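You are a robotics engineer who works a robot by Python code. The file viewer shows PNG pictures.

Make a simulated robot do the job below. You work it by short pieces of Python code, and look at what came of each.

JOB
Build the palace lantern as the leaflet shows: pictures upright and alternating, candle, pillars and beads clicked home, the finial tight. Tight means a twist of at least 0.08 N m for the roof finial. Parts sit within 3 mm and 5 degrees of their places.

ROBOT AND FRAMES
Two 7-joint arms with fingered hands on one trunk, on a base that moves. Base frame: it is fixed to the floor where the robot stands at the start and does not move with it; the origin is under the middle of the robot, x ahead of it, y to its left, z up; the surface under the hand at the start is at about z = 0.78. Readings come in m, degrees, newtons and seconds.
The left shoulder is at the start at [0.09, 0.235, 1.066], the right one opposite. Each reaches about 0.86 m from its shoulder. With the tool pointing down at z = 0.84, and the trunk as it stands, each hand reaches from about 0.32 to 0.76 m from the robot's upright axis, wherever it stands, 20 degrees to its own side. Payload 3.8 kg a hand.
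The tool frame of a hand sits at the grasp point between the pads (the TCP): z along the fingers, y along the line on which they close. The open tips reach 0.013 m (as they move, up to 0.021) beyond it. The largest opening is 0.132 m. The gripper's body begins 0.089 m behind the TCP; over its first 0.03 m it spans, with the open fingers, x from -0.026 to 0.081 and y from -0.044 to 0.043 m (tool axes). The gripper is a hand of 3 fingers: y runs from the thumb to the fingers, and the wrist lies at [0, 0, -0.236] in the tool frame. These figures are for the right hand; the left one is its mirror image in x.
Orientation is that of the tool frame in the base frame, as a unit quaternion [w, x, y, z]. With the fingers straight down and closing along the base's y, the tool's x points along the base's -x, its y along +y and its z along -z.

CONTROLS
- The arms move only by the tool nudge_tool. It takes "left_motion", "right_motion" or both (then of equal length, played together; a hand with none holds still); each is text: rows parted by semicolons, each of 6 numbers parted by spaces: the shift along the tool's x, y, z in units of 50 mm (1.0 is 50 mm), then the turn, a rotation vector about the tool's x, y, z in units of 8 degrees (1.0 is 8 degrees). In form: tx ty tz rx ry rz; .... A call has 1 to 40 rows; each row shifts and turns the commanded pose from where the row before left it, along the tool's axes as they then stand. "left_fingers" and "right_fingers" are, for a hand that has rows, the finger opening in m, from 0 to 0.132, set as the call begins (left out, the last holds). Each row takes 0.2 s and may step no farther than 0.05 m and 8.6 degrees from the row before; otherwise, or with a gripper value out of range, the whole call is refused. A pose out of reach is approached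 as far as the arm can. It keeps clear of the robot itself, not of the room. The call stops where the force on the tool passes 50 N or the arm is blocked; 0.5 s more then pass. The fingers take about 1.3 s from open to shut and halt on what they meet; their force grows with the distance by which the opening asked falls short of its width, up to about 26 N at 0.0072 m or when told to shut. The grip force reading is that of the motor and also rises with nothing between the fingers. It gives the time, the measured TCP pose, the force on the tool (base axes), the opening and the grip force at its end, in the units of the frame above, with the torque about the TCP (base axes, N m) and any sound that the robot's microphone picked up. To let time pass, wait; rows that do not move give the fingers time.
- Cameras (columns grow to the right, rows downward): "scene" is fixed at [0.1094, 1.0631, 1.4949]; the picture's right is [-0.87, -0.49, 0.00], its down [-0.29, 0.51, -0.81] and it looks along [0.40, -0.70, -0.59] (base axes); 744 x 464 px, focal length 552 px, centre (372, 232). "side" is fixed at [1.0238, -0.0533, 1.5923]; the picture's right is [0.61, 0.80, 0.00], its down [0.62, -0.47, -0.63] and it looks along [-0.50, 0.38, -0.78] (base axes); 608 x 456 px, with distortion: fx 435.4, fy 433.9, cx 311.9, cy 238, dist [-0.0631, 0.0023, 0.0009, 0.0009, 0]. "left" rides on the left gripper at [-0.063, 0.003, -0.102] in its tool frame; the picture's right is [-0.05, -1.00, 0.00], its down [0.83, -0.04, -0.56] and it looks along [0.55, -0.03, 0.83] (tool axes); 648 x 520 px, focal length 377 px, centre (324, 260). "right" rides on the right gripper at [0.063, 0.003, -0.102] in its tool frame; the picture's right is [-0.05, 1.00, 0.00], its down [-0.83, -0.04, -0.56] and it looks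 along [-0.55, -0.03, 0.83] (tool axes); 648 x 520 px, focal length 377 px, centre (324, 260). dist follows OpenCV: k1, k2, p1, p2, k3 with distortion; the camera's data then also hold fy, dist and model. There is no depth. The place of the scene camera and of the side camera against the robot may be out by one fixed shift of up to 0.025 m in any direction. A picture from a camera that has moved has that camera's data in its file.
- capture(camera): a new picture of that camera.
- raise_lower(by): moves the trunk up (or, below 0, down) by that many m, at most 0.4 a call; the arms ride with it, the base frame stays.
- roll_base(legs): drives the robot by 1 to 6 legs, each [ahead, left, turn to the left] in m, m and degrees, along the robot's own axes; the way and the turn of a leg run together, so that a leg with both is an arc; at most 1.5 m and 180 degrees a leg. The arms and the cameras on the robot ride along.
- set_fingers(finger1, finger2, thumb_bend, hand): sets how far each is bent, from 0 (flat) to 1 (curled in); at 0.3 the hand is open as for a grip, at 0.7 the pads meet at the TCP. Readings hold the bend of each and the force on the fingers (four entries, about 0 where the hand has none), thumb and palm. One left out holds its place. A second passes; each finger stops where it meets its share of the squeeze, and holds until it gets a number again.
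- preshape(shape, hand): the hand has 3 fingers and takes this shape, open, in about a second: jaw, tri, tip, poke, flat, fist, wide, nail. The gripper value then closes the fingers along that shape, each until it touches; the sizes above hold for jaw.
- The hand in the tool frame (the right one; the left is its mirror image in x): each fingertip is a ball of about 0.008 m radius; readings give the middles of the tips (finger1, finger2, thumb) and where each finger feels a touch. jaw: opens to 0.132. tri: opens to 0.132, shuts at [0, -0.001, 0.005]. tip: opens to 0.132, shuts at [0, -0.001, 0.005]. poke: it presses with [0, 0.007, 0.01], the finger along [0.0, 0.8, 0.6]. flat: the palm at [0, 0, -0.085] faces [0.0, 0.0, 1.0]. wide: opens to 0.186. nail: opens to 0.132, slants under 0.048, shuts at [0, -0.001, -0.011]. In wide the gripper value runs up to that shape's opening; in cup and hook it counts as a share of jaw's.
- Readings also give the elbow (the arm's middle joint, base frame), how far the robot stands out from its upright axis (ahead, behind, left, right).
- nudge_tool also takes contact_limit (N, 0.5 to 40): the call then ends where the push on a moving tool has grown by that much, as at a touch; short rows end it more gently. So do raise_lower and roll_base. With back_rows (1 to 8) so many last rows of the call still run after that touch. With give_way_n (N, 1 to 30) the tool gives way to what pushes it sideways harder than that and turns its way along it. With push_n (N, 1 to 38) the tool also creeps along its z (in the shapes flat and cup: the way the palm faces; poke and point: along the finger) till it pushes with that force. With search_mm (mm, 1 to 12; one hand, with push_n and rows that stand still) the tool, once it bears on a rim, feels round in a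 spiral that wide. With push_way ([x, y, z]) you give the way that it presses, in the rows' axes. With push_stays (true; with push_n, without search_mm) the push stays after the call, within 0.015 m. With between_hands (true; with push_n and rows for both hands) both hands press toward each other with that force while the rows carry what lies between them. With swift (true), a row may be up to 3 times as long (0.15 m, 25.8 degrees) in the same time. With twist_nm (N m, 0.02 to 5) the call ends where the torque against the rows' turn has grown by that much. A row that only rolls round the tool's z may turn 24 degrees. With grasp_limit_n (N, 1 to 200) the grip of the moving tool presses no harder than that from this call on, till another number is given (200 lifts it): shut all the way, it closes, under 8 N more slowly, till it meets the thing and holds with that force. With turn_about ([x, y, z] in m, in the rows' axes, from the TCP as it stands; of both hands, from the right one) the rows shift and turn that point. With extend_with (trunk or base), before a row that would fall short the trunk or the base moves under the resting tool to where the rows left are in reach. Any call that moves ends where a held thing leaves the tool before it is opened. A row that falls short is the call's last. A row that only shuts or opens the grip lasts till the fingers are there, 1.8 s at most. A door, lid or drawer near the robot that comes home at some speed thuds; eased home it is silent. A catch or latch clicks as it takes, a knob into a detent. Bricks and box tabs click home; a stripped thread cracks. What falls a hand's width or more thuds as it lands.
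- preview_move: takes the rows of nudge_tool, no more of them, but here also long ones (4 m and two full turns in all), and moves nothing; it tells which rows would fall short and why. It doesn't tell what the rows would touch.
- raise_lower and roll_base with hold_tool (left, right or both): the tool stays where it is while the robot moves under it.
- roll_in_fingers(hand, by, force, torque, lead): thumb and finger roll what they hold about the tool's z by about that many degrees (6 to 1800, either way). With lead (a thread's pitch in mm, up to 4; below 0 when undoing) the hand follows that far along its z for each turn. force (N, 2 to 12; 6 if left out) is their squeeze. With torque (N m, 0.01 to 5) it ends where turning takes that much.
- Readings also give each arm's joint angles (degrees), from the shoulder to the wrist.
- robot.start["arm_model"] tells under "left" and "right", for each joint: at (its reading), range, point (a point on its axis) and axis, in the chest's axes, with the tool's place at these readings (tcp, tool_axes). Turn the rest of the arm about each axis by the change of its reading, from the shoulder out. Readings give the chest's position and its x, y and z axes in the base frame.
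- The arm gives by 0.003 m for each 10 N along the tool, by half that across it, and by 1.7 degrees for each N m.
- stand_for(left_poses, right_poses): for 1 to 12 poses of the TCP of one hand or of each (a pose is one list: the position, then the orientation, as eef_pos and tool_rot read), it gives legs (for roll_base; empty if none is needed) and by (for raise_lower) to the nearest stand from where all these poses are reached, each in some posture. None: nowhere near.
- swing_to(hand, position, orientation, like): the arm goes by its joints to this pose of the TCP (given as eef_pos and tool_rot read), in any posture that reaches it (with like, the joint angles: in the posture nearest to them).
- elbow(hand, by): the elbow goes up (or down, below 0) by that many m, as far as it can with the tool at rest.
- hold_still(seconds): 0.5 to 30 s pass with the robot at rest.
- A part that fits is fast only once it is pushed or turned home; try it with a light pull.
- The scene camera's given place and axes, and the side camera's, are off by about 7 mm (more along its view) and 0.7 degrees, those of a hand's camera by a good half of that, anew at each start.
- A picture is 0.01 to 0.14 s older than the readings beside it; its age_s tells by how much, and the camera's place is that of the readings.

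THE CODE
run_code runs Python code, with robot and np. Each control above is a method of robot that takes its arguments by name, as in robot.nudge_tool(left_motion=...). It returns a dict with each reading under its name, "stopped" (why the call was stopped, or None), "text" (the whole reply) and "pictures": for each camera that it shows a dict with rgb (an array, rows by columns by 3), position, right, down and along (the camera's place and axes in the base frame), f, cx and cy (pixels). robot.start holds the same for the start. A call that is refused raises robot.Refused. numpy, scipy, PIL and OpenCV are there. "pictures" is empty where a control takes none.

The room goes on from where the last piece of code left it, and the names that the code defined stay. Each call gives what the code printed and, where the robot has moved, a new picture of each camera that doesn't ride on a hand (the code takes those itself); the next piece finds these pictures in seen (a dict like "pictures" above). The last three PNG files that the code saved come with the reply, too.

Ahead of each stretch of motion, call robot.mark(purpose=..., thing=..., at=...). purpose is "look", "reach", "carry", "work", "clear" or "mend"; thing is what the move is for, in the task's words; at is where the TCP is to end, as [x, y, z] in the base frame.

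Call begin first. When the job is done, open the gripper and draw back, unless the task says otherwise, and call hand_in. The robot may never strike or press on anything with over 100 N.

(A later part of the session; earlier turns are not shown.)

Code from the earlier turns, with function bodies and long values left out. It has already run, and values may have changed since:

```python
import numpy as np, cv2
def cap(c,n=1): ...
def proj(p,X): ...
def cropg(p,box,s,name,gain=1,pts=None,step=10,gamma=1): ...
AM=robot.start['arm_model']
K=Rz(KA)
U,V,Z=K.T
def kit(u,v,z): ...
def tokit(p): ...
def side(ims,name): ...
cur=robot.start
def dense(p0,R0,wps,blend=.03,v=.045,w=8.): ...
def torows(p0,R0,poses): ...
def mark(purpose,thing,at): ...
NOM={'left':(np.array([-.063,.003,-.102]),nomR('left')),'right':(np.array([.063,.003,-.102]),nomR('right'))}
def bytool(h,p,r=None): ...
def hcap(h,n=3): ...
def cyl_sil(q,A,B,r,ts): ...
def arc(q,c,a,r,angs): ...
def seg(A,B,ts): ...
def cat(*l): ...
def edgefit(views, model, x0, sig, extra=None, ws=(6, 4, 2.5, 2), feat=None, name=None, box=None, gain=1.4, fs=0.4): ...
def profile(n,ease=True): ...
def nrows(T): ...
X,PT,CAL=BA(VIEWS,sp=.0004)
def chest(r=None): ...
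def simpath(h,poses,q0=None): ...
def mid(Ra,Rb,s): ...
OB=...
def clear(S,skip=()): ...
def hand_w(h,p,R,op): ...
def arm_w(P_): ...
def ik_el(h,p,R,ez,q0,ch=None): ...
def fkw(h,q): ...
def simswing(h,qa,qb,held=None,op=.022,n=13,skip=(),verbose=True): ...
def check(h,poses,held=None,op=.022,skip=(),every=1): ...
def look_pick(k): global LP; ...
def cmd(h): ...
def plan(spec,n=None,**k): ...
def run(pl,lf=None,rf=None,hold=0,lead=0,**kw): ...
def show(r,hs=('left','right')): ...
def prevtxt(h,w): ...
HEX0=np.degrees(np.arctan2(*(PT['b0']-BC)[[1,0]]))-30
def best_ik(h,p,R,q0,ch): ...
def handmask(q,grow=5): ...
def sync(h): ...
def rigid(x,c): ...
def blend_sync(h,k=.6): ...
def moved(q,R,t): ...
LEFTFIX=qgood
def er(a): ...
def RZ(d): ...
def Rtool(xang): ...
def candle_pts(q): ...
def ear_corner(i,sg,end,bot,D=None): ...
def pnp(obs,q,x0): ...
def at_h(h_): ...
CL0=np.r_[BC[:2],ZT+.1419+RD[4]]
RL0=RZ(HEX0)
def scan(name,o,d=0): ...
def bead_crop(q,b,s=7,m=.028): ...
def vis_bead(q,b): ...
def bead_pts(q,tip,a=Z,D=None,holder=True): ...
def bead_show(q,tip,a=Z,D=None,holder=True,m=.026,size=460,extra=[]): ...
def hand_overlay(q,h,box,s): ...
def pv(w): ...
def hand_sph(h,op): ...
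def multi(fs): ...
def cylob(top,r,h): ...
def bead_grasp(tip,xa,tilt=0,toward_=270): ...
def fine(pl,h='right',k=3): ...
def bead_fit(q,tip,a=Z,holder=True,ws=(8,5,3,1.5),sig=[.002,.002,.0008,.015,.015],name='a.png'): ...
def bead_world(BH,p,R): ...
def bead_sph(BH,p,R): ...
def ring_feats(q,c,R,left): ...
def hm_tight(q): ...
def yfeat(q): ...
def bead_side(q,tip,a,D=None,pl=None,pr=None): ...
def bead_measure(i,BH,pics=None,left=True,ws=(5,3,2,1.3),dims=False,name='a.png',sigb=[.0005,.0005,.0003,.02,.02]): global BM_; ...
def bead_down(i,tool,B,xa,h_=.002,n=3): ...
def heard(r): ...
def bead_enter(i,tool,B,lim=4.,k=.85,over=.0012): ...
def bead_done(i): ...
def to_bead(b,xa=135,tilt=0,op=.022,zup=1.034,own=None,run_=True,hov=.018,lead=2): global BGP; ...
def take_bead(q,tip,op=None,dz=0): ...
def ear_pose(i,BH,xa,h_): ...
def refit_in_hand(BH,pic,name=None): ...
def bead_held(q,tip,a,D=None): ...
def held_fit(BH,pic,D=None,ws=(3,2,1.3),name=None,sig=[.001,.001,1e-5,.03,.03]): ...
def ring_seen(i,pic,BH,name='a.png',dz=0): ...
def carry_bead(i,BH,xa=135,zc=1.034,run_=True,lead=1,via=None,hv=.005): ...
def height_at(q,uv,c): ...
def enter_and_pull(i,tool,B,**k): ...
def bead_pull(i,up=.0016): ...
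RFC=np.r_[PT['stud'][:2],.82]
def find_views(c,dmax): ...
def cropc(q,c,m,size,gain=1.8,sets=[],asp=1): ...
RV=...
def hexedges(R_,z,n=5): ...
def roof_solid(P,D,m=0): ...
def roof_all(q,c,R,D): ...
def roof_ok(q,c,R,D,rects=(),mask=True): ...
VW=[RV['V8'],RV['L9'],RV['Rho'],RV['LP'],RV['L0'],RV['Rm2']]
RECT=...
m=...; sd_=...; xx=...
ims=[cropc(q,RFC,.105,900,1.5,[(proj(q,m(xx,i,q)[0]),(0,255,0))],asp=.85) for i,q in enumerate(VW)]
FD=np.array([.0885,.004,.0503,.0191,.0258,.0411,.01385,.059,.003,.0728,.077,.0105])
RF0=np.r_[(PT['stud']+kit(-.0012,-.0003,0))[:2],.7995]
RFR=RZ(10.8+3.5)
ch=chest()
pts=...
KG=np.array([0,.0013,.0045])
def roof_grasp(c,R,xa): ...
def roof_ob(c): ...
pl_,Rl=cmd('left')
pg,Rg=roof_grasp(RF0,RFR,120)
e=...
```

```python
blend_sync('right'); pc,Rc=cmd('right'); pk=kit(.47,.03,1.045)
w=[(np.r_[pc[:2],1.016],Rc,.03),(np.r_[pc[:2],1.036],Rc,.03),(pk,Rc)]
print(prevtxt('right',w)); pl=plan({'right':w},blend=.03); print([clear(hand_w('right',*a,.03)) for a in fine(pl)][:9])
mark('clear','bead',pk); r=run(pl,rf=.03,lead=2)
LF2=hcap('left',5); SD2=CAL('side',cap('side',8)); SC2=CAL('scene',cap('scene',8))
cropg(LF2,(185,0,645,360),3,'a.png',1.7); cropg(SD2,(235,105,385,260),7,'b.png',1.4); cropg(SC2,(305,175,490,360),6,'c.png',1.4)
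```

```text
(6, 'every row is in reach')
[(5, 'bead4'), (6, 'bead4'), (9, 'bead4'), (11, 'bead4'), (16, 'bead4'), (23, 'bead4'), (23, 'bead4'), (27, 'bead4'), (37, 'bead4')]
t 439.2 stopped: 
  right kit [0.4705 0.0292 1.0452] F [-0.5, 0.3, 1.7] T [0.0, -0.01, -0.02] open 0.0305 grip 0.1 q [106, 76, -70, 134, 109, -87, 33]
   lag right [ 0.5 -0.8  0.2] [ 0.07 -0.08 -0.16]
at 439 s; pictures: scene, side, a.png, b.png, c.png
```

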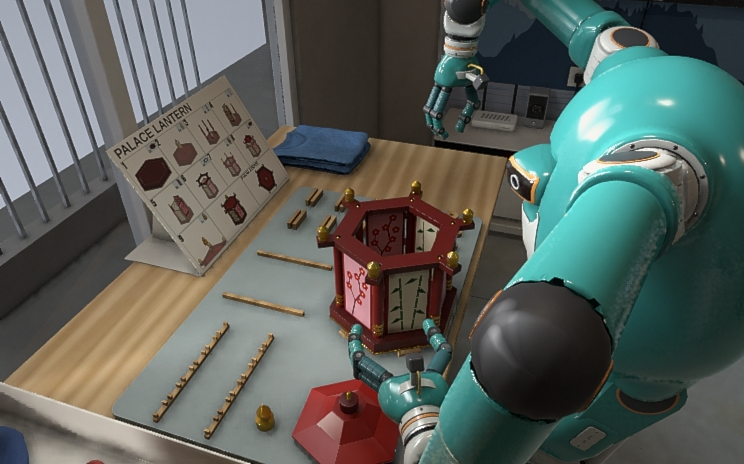

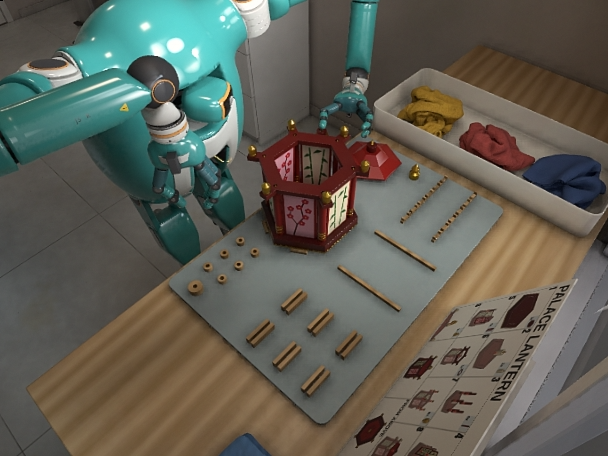

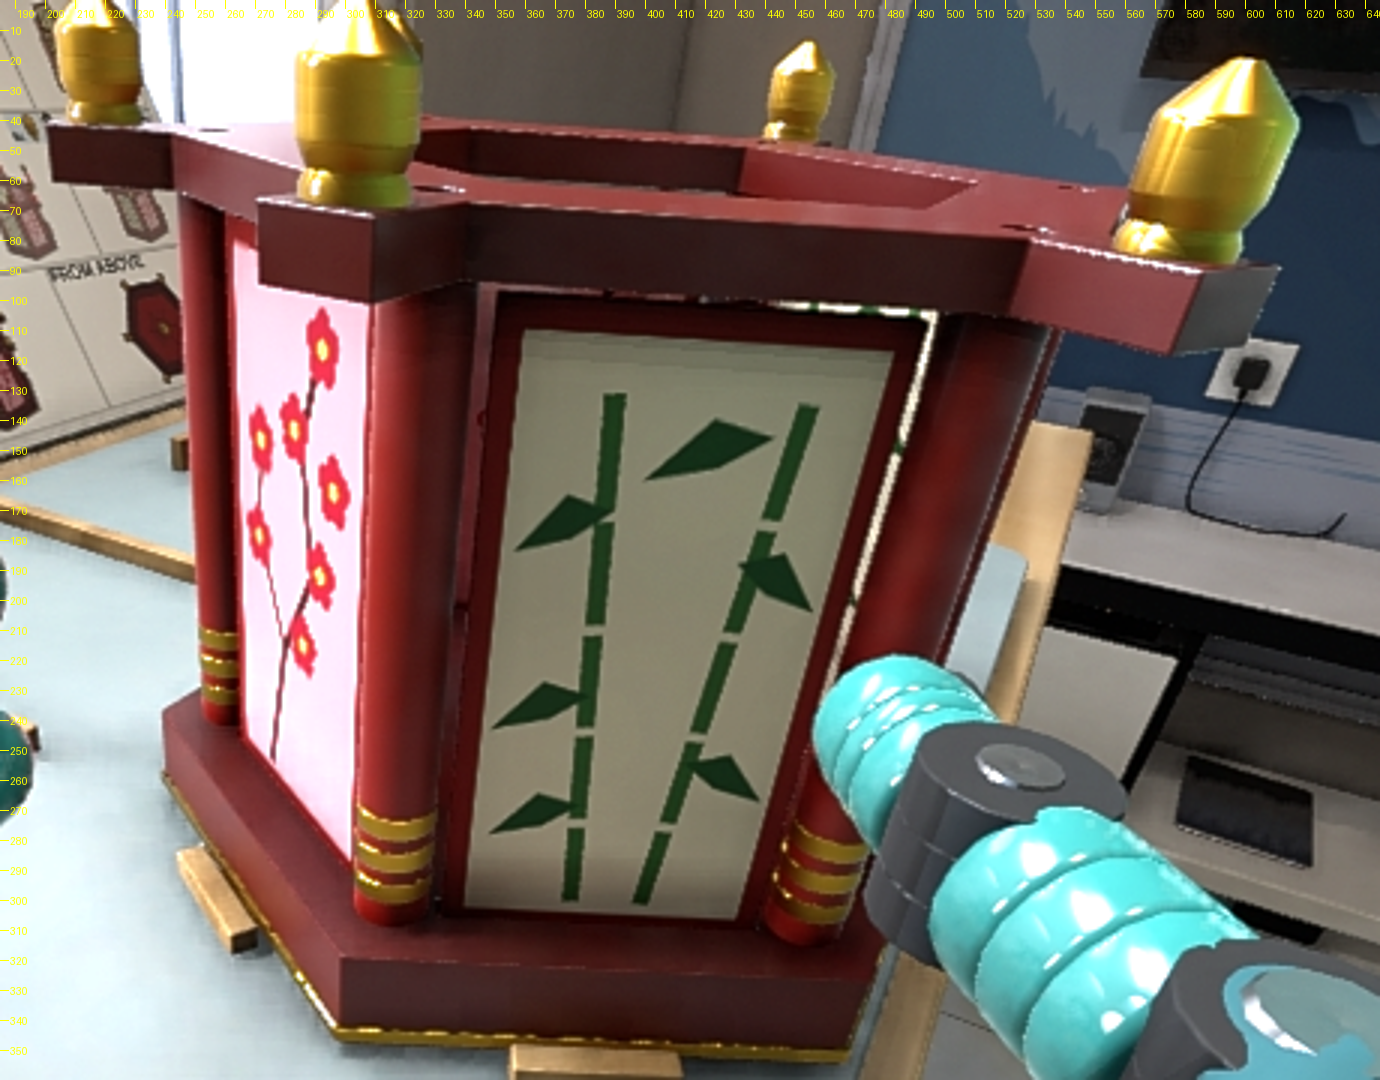

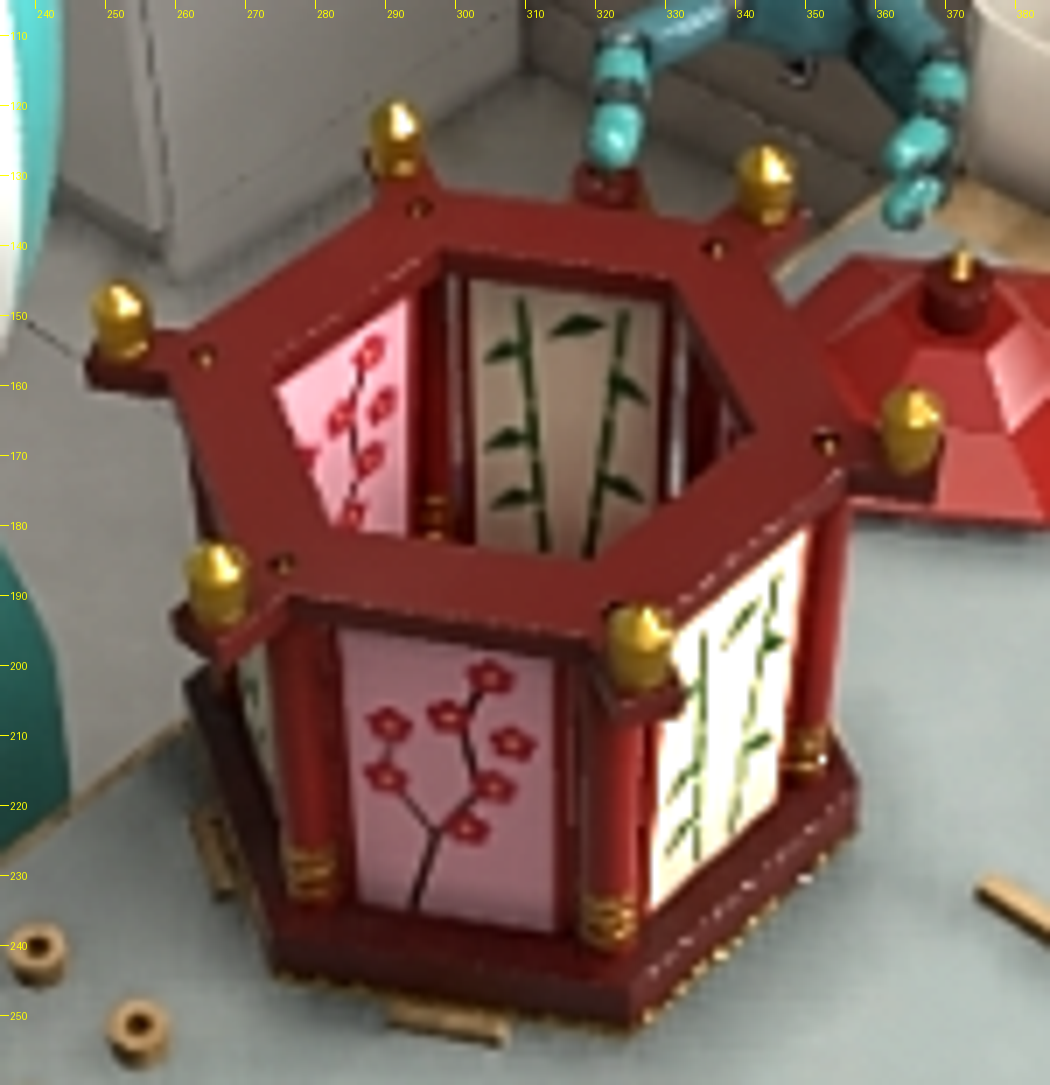

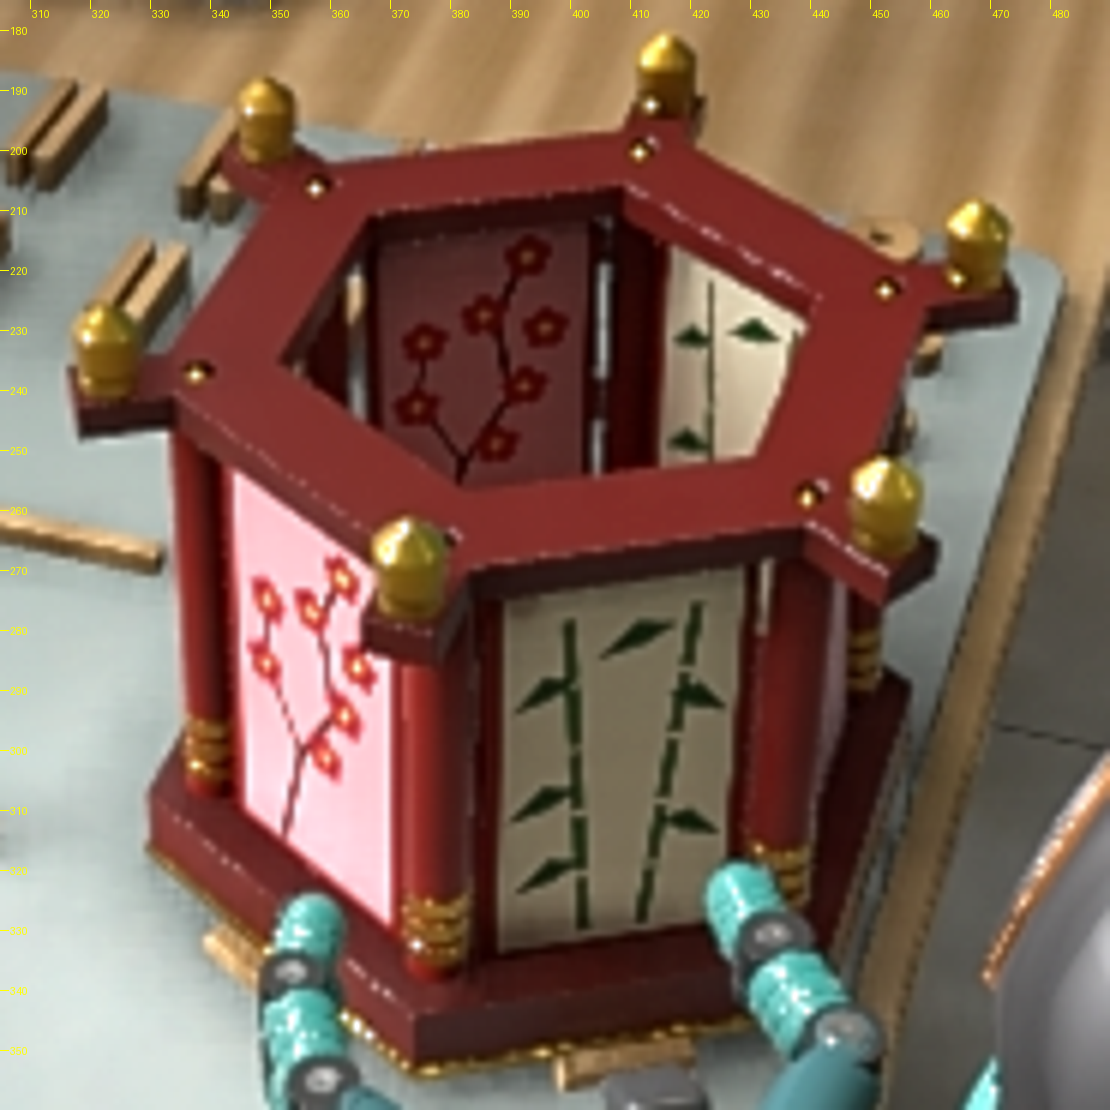

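```python
import inspect
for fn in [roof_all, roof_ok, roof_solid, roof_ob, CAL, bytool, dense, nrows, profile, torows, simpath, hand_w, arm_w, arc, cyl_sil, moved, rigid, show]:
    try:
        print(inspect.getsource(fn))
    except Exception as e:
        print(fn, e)
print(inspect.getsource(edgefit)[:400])
print(FD,RF0,tokit(RF0),RFR,KG, tokit(CL0), np.degrees(HEX0) if abs(HEX0)<7 else HEX0, RL0)
```

```text
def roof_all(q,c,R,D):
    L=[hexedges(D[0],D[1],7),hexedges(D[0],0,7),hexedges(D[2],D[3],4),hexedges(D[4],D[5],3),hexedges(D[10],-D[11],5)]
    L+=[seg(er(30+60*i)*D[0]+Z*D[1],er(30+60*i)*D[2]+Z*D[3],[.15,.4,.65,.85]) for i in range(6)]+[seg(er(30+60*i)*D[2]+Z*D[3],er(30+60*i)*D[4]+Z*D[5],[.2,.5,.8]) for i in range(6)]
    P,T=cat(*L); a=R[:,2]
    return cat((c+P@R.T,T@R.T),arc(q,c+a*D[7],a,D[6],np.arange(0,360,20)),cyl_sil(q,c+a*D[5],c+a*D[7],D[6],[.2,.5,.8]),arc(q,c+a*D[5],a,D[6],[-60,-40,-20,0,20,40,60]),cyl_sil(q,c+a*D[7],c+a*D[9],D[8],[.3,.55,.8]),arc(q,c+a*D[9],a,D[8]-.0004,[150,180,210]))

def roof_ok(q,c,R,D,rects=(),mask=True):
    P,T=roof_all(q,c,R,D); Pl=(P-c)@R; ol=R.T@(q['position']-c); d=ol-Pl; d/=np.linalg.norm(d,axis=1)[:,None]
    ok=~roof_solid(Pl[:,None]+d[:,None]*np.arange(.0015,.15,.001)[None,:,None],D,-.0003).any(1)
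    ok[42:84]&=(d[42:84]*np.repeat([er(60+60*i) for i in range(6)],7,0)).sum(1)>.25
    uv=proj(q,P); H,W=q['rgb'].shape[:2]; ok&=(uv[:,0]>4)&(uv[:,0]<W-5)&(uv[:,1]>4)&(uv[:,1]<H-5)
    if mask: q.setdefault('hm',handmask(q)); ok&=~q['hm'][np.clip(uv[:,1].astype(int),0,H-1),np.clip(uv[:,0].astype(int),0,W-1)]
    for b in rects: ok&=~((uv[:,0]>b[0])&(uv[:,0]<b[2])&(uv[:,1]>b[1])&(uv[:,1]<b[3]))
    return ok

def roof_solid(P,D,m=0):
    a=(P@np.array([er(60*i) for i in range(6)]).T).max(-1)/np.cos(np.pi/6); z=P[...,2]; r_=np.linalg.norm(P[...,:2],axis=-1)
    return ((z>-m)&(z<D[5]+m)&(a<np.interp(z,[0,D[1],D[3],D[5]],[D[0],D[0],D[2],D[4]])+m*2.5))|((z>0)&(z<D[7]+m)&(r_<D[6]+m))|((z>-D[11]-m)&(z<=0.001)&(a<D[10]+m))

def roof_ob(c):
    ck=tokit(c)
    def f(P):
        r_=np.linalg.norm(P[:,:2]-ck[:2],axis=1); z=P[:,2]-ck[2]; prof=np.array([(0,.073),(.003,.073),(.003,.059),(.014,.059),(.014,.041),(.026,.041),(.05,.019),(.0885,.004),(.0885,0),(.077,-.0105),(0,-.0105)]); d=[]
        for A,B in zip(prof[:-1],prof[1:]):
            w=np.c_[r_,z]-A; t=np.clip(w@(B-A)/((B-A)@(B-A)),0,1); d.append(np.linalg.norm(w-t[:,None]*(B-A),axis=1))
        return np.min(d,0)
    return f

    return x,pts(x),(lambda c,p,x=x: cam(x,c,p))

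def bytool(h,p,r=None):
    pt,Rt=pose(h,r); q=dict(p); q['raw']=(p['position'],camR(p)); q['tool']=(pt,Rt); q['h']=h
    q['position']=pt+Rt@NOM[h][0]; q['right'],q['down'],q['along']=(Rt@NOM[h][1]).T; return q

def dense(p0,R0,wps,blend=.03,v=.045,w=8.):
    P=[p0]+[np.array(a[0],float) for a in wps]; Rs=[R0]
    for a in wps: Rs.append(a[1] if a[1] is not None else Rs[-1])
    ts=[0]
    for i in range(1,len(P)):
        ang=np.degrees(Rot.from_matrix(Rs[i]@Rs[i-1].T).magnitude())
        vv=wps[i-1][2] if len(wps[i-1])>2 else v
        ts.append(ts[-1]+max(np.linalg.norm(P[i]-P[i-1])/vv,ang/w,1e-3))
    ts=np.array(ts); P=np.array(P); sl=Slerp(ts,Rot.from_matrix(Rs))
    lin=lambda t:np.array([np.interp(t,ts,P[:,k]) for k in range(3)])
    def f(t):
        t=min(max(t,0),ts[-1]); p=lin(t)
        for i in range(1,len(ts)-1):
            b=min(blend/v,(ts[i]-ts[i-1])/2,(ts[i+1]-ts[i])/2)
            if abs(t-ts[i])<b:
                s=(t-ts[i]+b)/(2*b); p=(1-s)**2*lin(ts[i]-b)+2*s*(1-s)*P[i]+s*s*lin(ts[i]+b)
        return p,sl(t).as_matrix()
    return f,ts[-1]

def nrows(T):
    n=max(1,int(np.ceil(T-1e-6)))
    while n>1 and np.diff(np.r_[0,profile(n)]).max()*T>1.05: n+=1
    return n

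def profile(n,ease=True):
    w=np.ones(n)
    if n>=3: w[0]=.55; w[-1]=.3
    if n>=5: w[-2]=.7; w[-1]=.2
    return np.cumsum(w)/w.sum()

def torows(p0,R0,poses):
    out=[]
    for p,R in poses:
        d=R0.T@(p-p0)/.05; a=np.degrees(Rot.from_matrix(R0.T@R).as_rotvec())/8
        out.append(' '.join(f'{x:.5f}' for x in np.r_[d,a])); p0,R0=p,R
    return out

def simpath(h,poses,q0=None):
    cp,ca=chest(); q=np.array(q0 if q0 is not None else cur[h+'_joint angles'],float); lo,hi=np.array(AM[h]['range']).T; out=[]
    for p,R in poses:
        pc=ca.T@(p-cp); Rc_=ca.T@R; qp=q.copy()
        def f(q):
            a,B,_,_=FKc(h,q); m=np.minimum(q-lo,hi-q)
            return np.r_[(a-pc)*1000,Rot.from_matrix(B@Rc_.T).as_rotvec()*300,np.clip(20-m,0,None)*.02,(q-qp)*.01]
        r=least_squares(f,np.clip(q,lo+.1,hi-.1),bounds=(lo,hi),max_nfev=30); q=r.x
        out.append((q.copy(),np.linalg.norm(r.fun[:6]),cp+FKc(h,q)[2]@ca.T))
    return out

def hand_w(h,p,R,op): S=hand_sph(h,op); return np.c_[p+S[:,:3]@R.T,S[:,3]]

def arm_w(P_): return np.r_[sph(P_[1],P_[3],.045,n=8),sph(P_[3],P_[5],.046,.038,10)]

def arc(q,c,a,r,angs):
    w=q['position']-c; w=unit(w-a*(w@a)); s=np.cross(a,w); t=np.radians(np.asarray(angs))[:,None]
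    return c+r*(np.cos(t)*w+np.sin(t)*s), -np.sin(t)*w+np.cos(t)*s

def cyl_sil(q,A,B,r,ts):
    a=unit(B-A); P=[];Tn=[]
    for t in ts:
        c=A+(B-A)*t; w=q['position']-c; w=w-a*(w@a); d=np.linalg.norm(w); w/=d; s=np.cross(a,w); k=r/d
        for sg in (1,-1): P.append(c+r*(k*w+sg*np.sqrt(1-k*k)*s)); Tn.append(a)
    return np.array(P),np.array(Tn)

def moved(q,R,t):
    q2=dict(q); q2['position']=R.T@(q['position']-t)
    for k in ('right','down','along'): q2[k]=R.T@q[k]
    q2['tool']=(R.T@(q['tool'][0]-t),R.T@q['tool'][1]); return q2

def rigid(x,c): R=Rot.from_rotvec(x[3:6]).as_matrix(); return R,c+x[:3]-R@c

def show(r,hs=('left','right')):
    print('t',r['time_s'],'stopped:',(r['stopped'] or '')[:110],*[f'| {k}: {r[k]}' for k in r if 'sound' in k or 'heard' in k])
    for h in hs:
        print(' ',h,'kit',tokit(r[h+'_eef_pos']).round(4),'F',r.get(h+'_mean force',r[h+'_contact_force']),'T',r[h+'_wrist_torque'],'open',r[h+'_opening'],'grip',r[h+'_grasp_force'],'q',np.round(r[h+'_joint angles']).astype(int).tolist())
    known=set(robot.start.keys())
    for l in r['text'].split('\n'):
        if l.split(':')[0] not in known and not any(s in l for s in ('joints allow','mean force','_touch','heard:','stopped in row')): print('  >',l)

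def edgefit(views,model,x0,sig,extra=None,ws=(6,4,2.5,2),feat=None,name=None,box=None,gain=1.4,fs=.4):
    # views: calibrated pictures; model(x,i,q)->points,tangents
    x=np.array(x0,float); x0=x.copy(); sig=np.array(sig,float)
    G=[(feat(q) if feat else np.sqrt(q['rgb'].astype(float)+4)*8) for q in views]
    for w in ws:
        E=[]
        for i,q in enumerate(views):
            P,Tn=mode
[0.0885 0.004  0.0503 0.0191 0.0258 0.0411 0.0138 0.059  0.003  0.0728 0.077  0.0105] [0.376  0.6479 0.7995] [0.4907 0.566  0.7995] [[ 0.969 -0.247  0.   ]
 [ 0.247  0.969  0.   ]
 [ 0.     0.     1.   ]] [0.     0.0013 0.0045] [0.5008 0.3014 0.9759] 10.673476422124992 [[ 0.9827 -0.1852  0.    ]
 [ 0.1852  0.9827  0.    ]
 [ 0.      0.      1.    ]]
at 439 s; pictures: none, as the robot has not moved
```

```python
SC3=cap('scene',3); SD3=cap('side',3); LF3=hcap('left',3); RT3=hcap('right',3)
from PIL import Image
Image.fromarray(SC3['rgb']).resize((1488,928),Image.LANCZOS).save('a.png')
Image.fromarray(SD3['rgb']).resize((1216,912),Image.LANCZOS).save('b.png')
side([Image.fromarray(LF3['rgb']),Image.fromarray(RT3['rgb'])],'c.png')
print(cur['text'])
```

```text
time_s: 439.2
left_eef_pos: [0.3457, 0.5668, 0.9347]
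left_tool_rot: [0.644, 0.293, 0.643, -0.295]
left_contact_force: [0.1, 0.9, -0.4]
left_wrist_torque: [-0.02, -0.01, 0.03]
left_opening: 0.085
left_grasp_force: 0.1
left_shape: jaw
left_bend: [0.43, 0.43, 0.45]
left_finger forces: [0.0, 0.1, 0.1, 0.0, 0.0, 0.0]
left_fingertips: [[-0.0122, 0.053, 0.0053], [0.0118, 0.0523, 0.0052], [-0.0006, -0.0539, 0.0035]]
left_joint angles: [86.1, 96.9, -146.8, 115.2, -131.4, -72.7, -89.3]
left_elbow: [0.1273, 0.7821, 1.2225]
right_eef_pos: [0.4567, 0.1168, 1.0452]
right_tool_rot: [0.009, 0.257, 0.966, 0.016]
right_contact_force: [-0.5, 0.3, 1.7]
right_wrist_torque: [0.0, -0.01, -0.02]
right_opening: 0.0305
right_grasp_force: 0.1
right_shape: jaw
right_bend: [0.61, 0.61, 0.61]
right_finger forces: [0.0, 0.0, 0.0, 0.1, 0.1, 0.0]
right_fingertips: [[0.0125, 0.0232, 0.005], [-0.012, 0.0234, 0.0054], [0.0004, -0.0237, 0.0044]]
right_joint angles: [106.2, 75.5, -70.2, 133.6, 109.3, -87.0, 32.6]
right_elbow: [0.4349, -0.1877, 1.2795]
right joints allow a turn about the tool's z of: [140.0, -210.0]
trunk travel left (down, up): [-0.462, 0.019]
robot x, y, heading: [0.1029, 0.2217, 10.6]
stands out: [0.381, 0.28, 0.615, 0.53]
chest position: [0.1035, 0.2217, 1.1666]
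chest axes: [[0.9603, 0.1809, -0.2125], [-0.1852, 0.9827, 0.0], [0.2088, 0.0393, 0.9772]]
at 439 s; pictures: a.png, b.png, c.png
```

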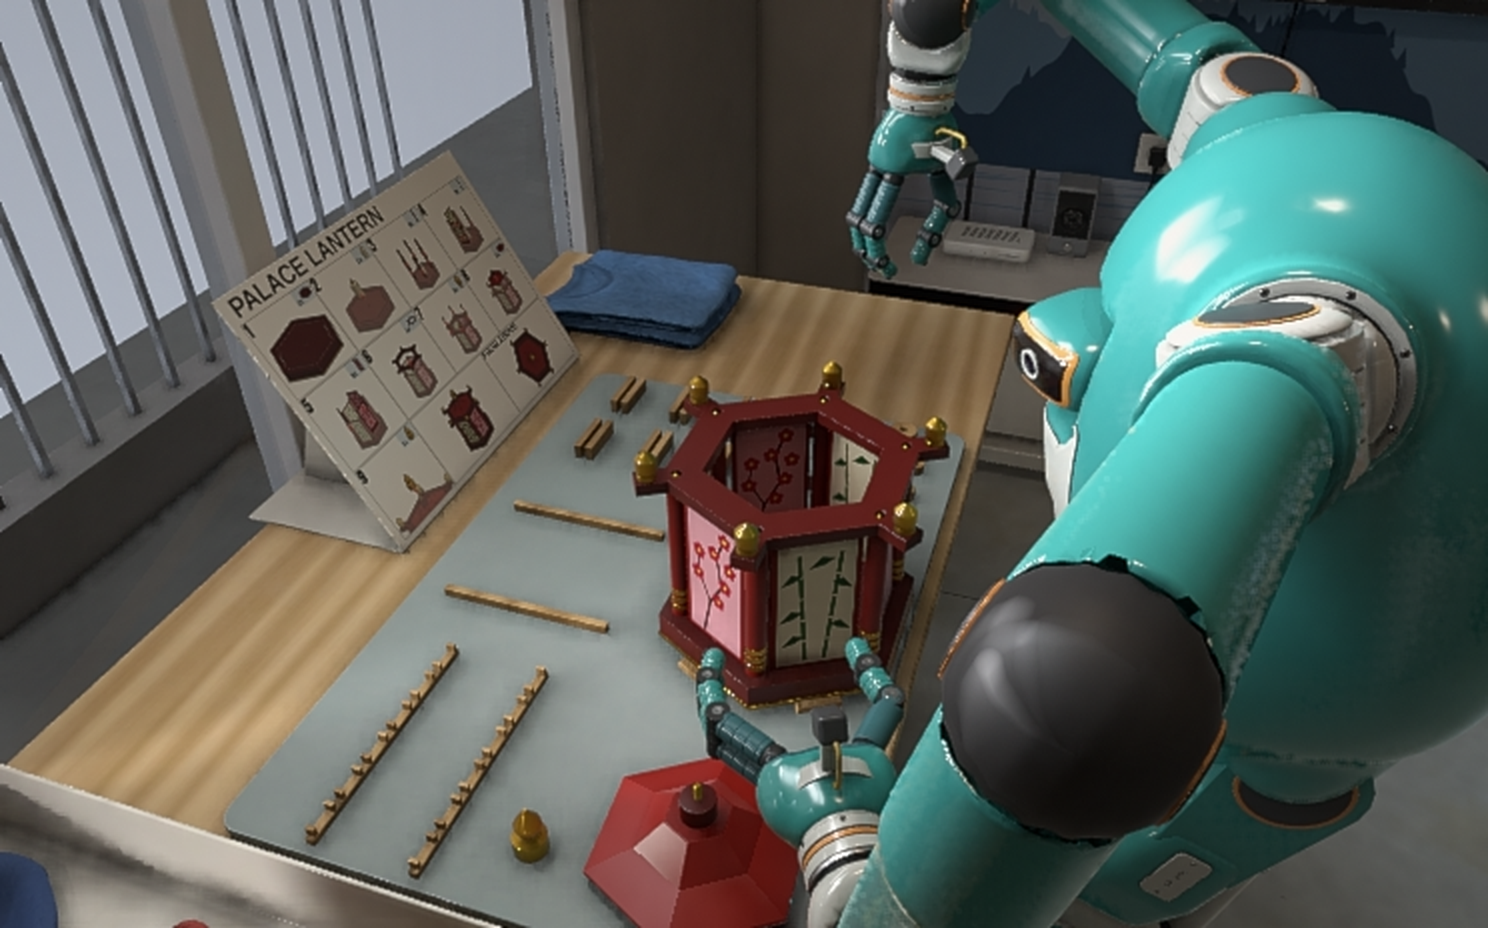

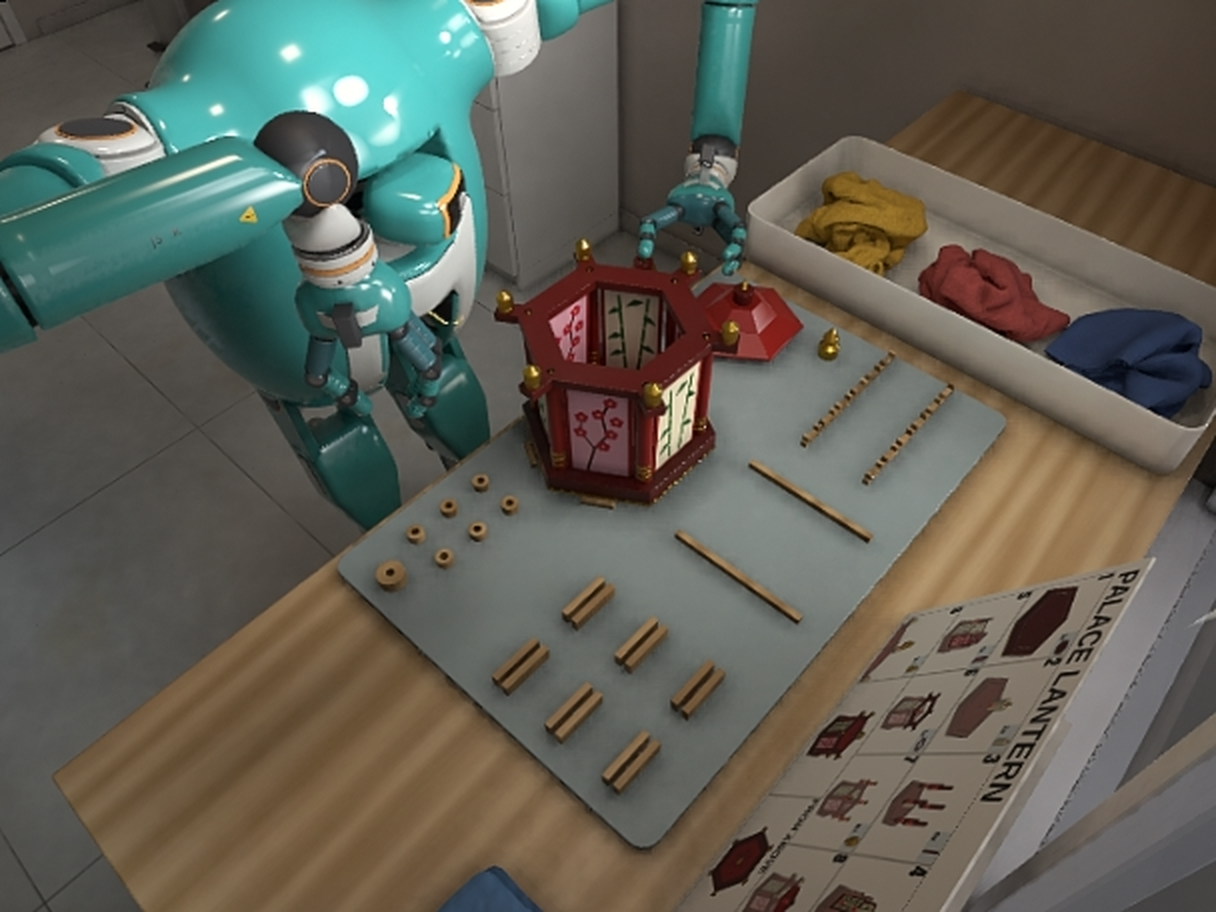

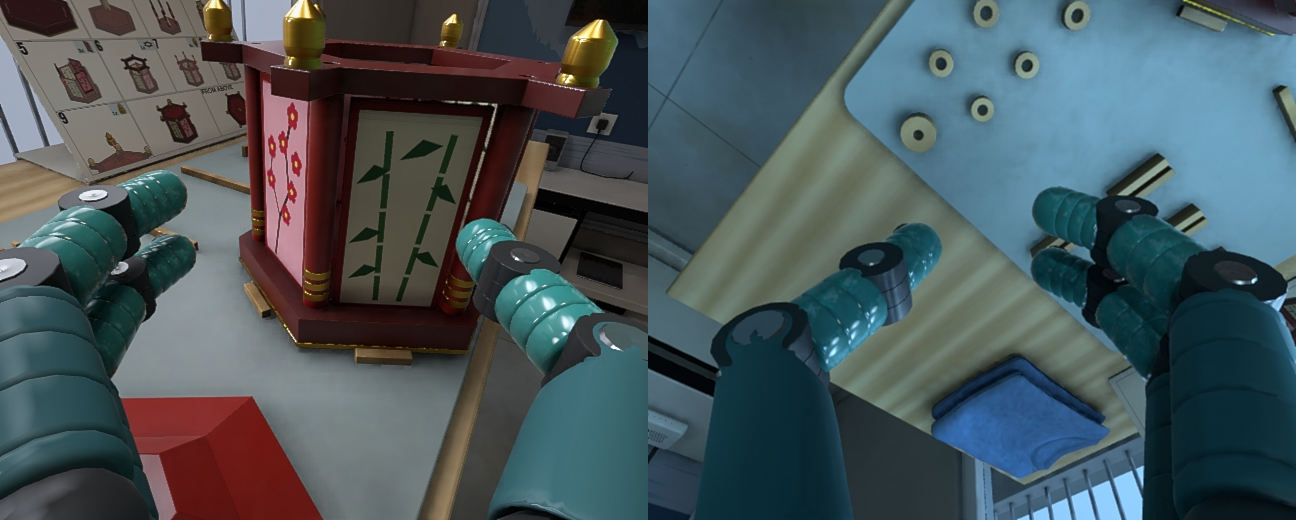

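```python
q_now=cur['left_joint angles']
for xa in (120,):
  for z in (.96,1.0,1.03):
    for ez in (1.25,1.3):
        p=kit(.4907,.566,z); R=Rtool(xa)
        q_,e,m,P_=ik_el('left',p,R,ez,[100,95,-115,124,-93,57,-100])
        print(xa,z,ez,q_.round(0),round(e,2),round(m),simswing('left',q_now,q_,op=.085,verbose=False))
print(np.array(AM['left']['range']).T)
print(LEFTFIX is None)
print(list(OB))
```

```text
120 0.96 1.25 [  71.  103.  -61.  126.  -80.   79. -107.] 0.0 18 (15, 'roof')
120 0.96 1.3 [ 140.  101. -137.  126.  -80.   69. -109.] 0.0 10 (27, 'roof')
120 1.0 1.25 [  62.  103.  -44.  125.  -76.   86. -108.] 0.0 19 (14, 'roof')
120 1.0 1.3 [ 145.  103. -135.  125.  -76.   76. -110.] 0.0 12 (30, 'roof')
120 1.03 1.25 [  60.  103.  -35.  123.  -73.   91. -108.] 0.0 21 (16, 'roof')
120 1.03 1.3 [ 147.  104. -131.  124.  -73.   82. -111.] 0.0 16 (33, 'roof')
[[ -66.  -23. -147.    2. -164. -115. -172.]
 [ 170.  147.  147.  144.  164.  115.  172.]]
False
['table', 'tray', 'base', 'candle', 'roof', 'finial', 'leaflet', 'pil4', 'pil5', 'pil3', 'pil0', 'pil2', 'pil1', 'S0', 'S4', 'S2', 'S1', 'S3', 'S5', 'ring', 'bead1', 'bead2', 'bead0', 'bead5', 'bead3', 'bead4']
at 439 s; pictures: none, as the robot has not moved
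```

```python
p=kit(.4907,.566,1.0); R=Rtool(120)
for ez in (1.27,1.28,1.29):
    q_,e,m,P_=ik_el('left',p,R,ez,[100,95,-115,124,-93,57,-100]); print(ez,q_.round(0),e,m,tokit(P_[3]).round(3))
q_,e,m,P_=ik_el('left',p,R,1.285,[100,95,-115,124,-93,57,-100])
simswing('left',q_now,q_,op=.085)
# camera view from the target
def lookat(p,R,h='left'):
    q=dict(LF3); q['position']=p+R@NOM[h][0]; q['right'],q['down'],q['along']=(R@NOM[h][1]).T; q['tool']=(p,R); return q
for z in (1.0,.95,.9,.85):
    q=lookat(kit(.4907,.566,z),Rtool(120))
    print(z,tokit(q['position']).round(3),proj(q,np.array([RF0+Z*.059]+[RF0+RFR@er(30+60*i)*.0885 for i in range(6)]+[kit(.6149,.601,.82)])).round(0).tolist())
```

```text
1.27 [  93.  105.  -77.  126.  -75.   82. -109.] 2.2970756970759676e-13 18.125134408346312 [0.249 0.739 1.27 ]
1.28 [ 113.  105. -100.  126.  -76.   80. -109.] 3.0322422324886103e-13 18.08956181819667 [0.249 0.736 1.28 ]
1.29 [ 132.  105. -120.  125.  -76.   78. -110.] 2.478551913255071e-13 18.51085219813106 [0.248 0.733 1.29 ]
0.00 [0.447 0.492 0.935] [(40, 'roof'), (43, 'tray')]
0.08 [0.487 0.491 0.915] [(31, 'roof'), (46, 'tray')]
0.17 [0.522 0.496 0.901] [(33, 'roof'), (64, 'tray')]
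0.25 [0.553 0.504 0.892] [(27, 'roof'), (86, 'tray')]
0.33 [0.576 0.513 0.888] [(36, 'roof'), (111, 'tray')]
0.42 [0.592 0.523 0.888] [(47, 'finial'), (138, 'tray')]
0.50 [0.599 0.532 0.892] [(49, 'finial'), (160, 'roof')]
0.58 [0.598 0.54  0.901] [(54, 'finial'), (167, 'bead1')]
0.67 [0.589 0.546 0.913] [(64, 'finial'), (171, 'bead1')]
0.75 [0.573 0.551 0.928] [(66, 'roof'), (180, 'bead1')]
0.83 [0.551 0.555 0.948] [(69, 'roof'), (194, 'bead1')]
0.92 [0.523 0.56  0.972] [(86, 'ring'), (212, 'bead1')]
1.00 [0.491 0.566 1.   ] [(106, 'ring'), (232, 'bead1')]
1.0 [0.525 0.513 1.102] [[323.0, 129.0], [207.0, 109.0], [274.0, 201.0], [375.0, 200.0], [440.0, 107.0], [391.0, -18.0], [254.0, -16.0], [136.0, 54.0]]
0.95 [0.525 0.513 1.052] [[323.0, 154.0], [188.0, 126.0], [266.0, 229.0], [383.0, 228.0], [460.0, 124.0], [405.0, -23.0], [240.0, -21.0], [99.0, 63.0]]
0.9 [0.525 0.513 1.002] [[323.0, 193.0], [160.0, 150.0], [257.0, 266.0], [392.0, 265.0], [488.0, 147.0], [426.0, -31.0], [218.0, -29.0], [42.0, 76.0]]
0.85 [0.525 0.513 0.952] [[323.0, 262.0], [118.0, 187.0], [243.0, 319.0], [406.0, 318.0], [530.0, 183.0], [461.0, -45.0], [181.0, -42.0], [-53.0, 99.0]]
at 439 s; pictures: none, as the robot has not moved
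```

```python
def seq(xa,q0):
    out=[]
    for nm,p,x in (('above',kit(.4907,.566,.98),xa),('grip',kit(.4907,.566,.857),xa),('high',kit(.4907,.566,1.08),xa-2),('hover',CL0+Z*.10,xa-3.6),('seat',CL0+Z*.057,xa-3.6)):
        (q_,e,P_),=simpath('left',[(p,Rtool(x))],q0); q0=q_
        S=hand_w('left',p,Rtool(x),.03)
        print('  ',nm,q_.round(0),round(e,1),'el',tokit(P_[3]).round(2),'min u',(S[:,:3]@K)[:,0].min().round(3))
for xa,q7 in ((120,-109),(0,131),(-60,71),(-120,11),(180,-49)):
    q_,e,m,P_=ik_el('left',kit(.4907,.566,.98),Rtool(xa),1.28,[110,105,-100,126,-76,78,q7]); print(xa,q_.round(0),round(e,1),simswing('left',q_now,q_,op=.045,verbose=False)); seq(xa,q_)
```

```text
120 [ 116.  104. -106.  126.  -78.   76. -109.] 0.0 (24, 'roof')
   above [ 116.  104. -106.  126.  -78.   76. -109.] 0.0 el [0.25 0.74 1.28] min u 0.447
   grip [ 101.   95. -114.  124.  -93.   57. -103.] 0.0 el [0.3  0.73 1.26] min u 0.447
   high [ 123.  106.  -96.  121.  -68.   93. -113.] 0.0 el [0.24 0.73 1.29] min u 0.446
   hover [129.  63. -92. 120. -61.  79. -75.] 0.0 el [0.42 0.59 1.36] min u 0.456
   seat [126.  61. -95. 123. -67.  74. -72.] 0.0 el [0.43 0.58 1.34] min u 0.456
0 [ 116.  104. -106.  126.  -78.   76.  131.] 0.0 (2, 'roof')
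   above [ 116.  104. -106.  126.  -78.   76.  131.] 0.0 el [0.25 0.74 1.28] min u 0.419
   grip [ 101.   96. -114.  124.  -93.   57.  137.] 0.0 el [0.3  0.73 1.26] min u 0.419
   high [124. 106. -96. 121. -68.  93. 127.] 0.0 el [0.24 0.73 1.29] min u 0.419
   hover [134.  63. -98. 120. -59.  76. 163.] 0.0 el [0.41 0.58 1.37] min u 0.429
   seat [ 136.   60. -108.  123.  -62.   66.  163.] 0.0 el [0.41 0.57 1.38] min u 0.429
-60 [ 116.  104. -106.  126.  -78.   76.   71.] 0.0 (9, 'roof')
   above [ 116.  104. -106.  126.  -78.   76.   71.] 0.0 el [0.25 0.74 1.28] min u 0.446
   grip [ 101.   96. -114.  124.  -93.   57.   77.] 0.0 el [0.3  0.73 1.26] min u 0.446
   high [124. 106. -96. 121. -68.  93.  67.] 0.0 el [0.24 0.73 1.29] min u 0.446
   hover [129.  63. -92. 120. -61.  79. 105.] 0.0 el [0.42 0.59 1.36] min u 0.455
   seat [126.  62. -95. 123. -67.  74. 108.] 0.0 el [0.43 0.58 1.34] min u 0.455
-120 [ 116.  104. -106.  126.  -78.   76.   11.] 0.0 (16, 'roof')
   above [ 116.  104. -106.  126.  -78.   76.   11.] 0.0 el [0.25 0.74 1.28] min u 0.446
   grip [ 101.   95. -114.  124.  -93.   57.   17.] 0.0 el [0.3  0.73 1.26] min u 0.446
   high [123. 106. -96. 121. -68.  93.   7.] 0.0 el [0.24 0.73 1.29] min u 0.446
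   hover [129.  63. -92. 120. -61.  79.  45.] 0.0 el [0.42 0.59 1.36] min u 0.457
   seat [126.  61. -95. 123. -67.  74.  48.] 0.0 el [0.43 0.58 1.34] min u 0.457
180 [ 116.  104. -106.  126.  -78.   76.  -49.] 0.0 (23, 'roof')
   above [ 116.  104. -106.  126.  -78.   76.  -49.] 0.0 el [0.25 0.74 1.28] min u 0.456
   grip [ 101.   95. -114.  124.  -93.   57.  -43.] 0.0 el [0.3  0.73 1.26] min u 0.456
   high [123. 106. -96. 121. -68.  93. -53.] 0.0 el [0.24 0.73 1.29] min u 0.456
   hover [129.  63. -92. 120. -61.  79. -15.] 0.0 el [0.42 0.59 1.36] min u 0.466
   seat [126.  61. -95. 123. -67.  74. -12.] 0.0 el [0.43 0.58 1.34] min u 0.466
at 439 s; pictures: none, as the robot has not moved
```

```python
p0,R0=cmd('left')
qT,e,m,P_=ik_el('left',kit(.4907,.566,.96),Rtool(-60),1.272,[110,105,-100,126,-76,78,71]); print(qT.round(0))
for dz,dv,du in ((.065,.02,.03),(.05,.02,.03),(.08,.02,.03)):
    p1=p0+kit(du,dv,dz); R1=R0
    (q1,e,P_),=simpath('left',[(p1,R1)])
    print(dz,q1.round(0),e,prevtxt('left',[(p1,R1)]))
    print(simswing('left',q1,qT,op=.045,verbose=dz==.065,n=17))
```

```text
[105. 104. -98. 127. -80.  74.  72.]
0.065 [  86.  112. -131.  118. -142.  -64.  -69.] 0.0016500848862342247 (2, 'every row is in reach')
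0.00 [0.476 0.512 1.   ] [(64, 'ring'), (95, 'tray')]
0.06 [0.506 0.515 0.988] [(51, 'ring'), (102, 'tray')]
0.12 [0.534 0.52  0.978] [(52, 'ring'), (111, 'tray')]
0.19 [0.558 0.526 0.969] [(63, 'ring'), (121, 'tray')]
0.25 [0.577 0.532 0.96 ] [(75, 'ring'), (133, 'tray')]
0.31 [0.593 0.539 0.952] [(76, 'finial'), (145, 'tray')]
0.38 [0.604 0.546 0.945] [(68, 'finial'), (158, 'tray')]
0.44 [0.61  0.552 0.939] [(63, 'finial'), (172, 'tray')]
0.50 [0.612 0.557 0.933] [(61, 'finial'), (187, 'tray')]
0.56 [0.609 0.56  0.929] [(58, 'finial'), (189, 'bead1')]
0.62 [0.602 0.563 0.927] [(57, 'finial'), (185, 'bead1')]
0.69 [0.591 0.564 0.926] [(58, 'roof'), (184, 'bead1')]
0.75 [0.577 0.565 0.927] [(53, 'roof'), (184, 'bead1')]
0.81 [0.559 0.565 0.931] [(48, 'roof'), (185, 'bead1')]
0.88 [0.538 0.565 0.938] [(47, 'roof'), (188, 'bead1')]
0.94 [0.515 0.565 0.947] [(58, 'roof'), (193, 'bead1')]
1.00 [0.491 0.566 0.96 ] [(80, 'roof'), (198, 'bead1')]
(47, 'roof')
0.05 [  84.  108. -132.  116. -139.  -66.  -72.] 0.0012317596751275637 (2, 'every row is in reach')
(44, 'roof')
0.08 [  88.  115. -129.  119. -144.  -63.  -65.] 0.0020993686283972165 (2, 'every row is in reach')
(49, 'roof')
at 439 s; pictures: scene, side
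```

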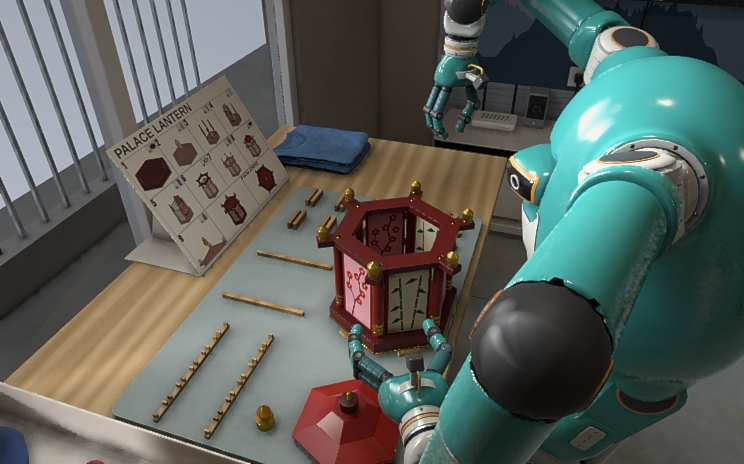

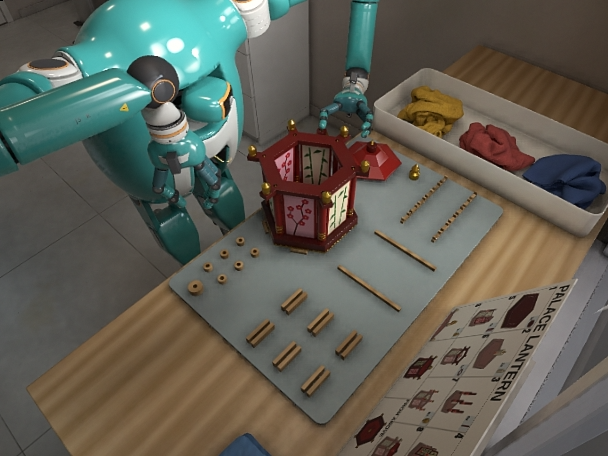

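```python
qT,e,m,P_=ik_el('left',kit(.4907,.566,.97),Rtool(-60),1.275,[110,105,-100,126,-76,78,71]); print(qT.round(0))
for s in (.1,.15,.2):
    qq=np.array(q_now)*(1-s)+qT*s; pa,Ra,_=fkw('left',qq); p1=kit(tokit(pa)[0],.52,.975); R1=Ra
    (q1,e,P_),=simpath('left',[(p1,R1)])
    print(s,tokit(p1).round(3),q1.round(0),prevtxt('left',[(p1,R1)]),simswing('left',q1,qT,op=.045,verbose=False,n=17))
    check('left',plan({'left':[(p1,R1)]})['left'],op=.085,every=2)
```

```text
[ 108.  104. -100.  127.  -79.   76.   72.]
0.1 [0.491 0.52  0.975] [  88.  114. -129.  119. -143.  -52.  -52.] (4, 'every row is in reach') (55, 'roof')
0 [0.454 0.497 0.943] [  78.  103. -133.  117. -135.  -66.  -81.] e0 el1.23 (46, 'roof') (54, 'tray') 
2 [0.486 0.517 0.971] [  81.  113. -124.  119. -141.  -54.  -56.] e0 el1.25 (56, 'ring') (100, 'tray') 
3 [0.491 0.52  0.975] [  82.  114. -123.  120. -142.  -52.  -52.] e0 el1.26 (55, 'ring') (108, 'tray') 
0.15 [0.51  0.52  0.975] [  91.  115. -127.  121. -145.  -44.  -39.] (5, 'every row is in reach') (52, 'ring')
0 [0.456 0.496 0.941] [  78.  103. -133.  117. -134.  -66.  -81.] e0 el1.23 (44, 'roof') (54, 'tray') 
2 [0.494 0.513 0.965] [  82.  112. -124.  121. -139.  -50.  -54.] e0 el1.25 (45, 'ring') (101, 'tray') 
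4 [0.51  0.52  0.975] [  83.  115. -120.  121. -144.  -44.  -40.] e0 el1.26 (43, 'ring') (126, 'tray') 
0.2 [0.529 0.52  0.975] [  90.  116. -121.  122. -147.  -35.  -26.] (6, 'every row is in reach') (51, 'ring')
0 [0.456 0.495 0.94 ] [  77.  102. -133.  117. -134.  -66.  -81.] e0 el1.23 (42, 'roof') (53, 'tray') 
2 [0.493 0.508 0.958] [  81.  111. -125.  121. -136.  -50.  -57.] e0 el1.25 (41, 'ring') (95, 'tray') 
4 [0.525 0.519 0.973] [  84.  115. -117.  122. -144.  -37.  -31.] e0 el1.26 (38, 'bead1') (139, 'tray') 
5 [0.529 0.52  0.975] [  83.  115. -115.  122. -146.  -36.  -27.] e0 el1.26 (39, 'bead1') (144, 'tray')
at 439 s; pictures: scene, side
```

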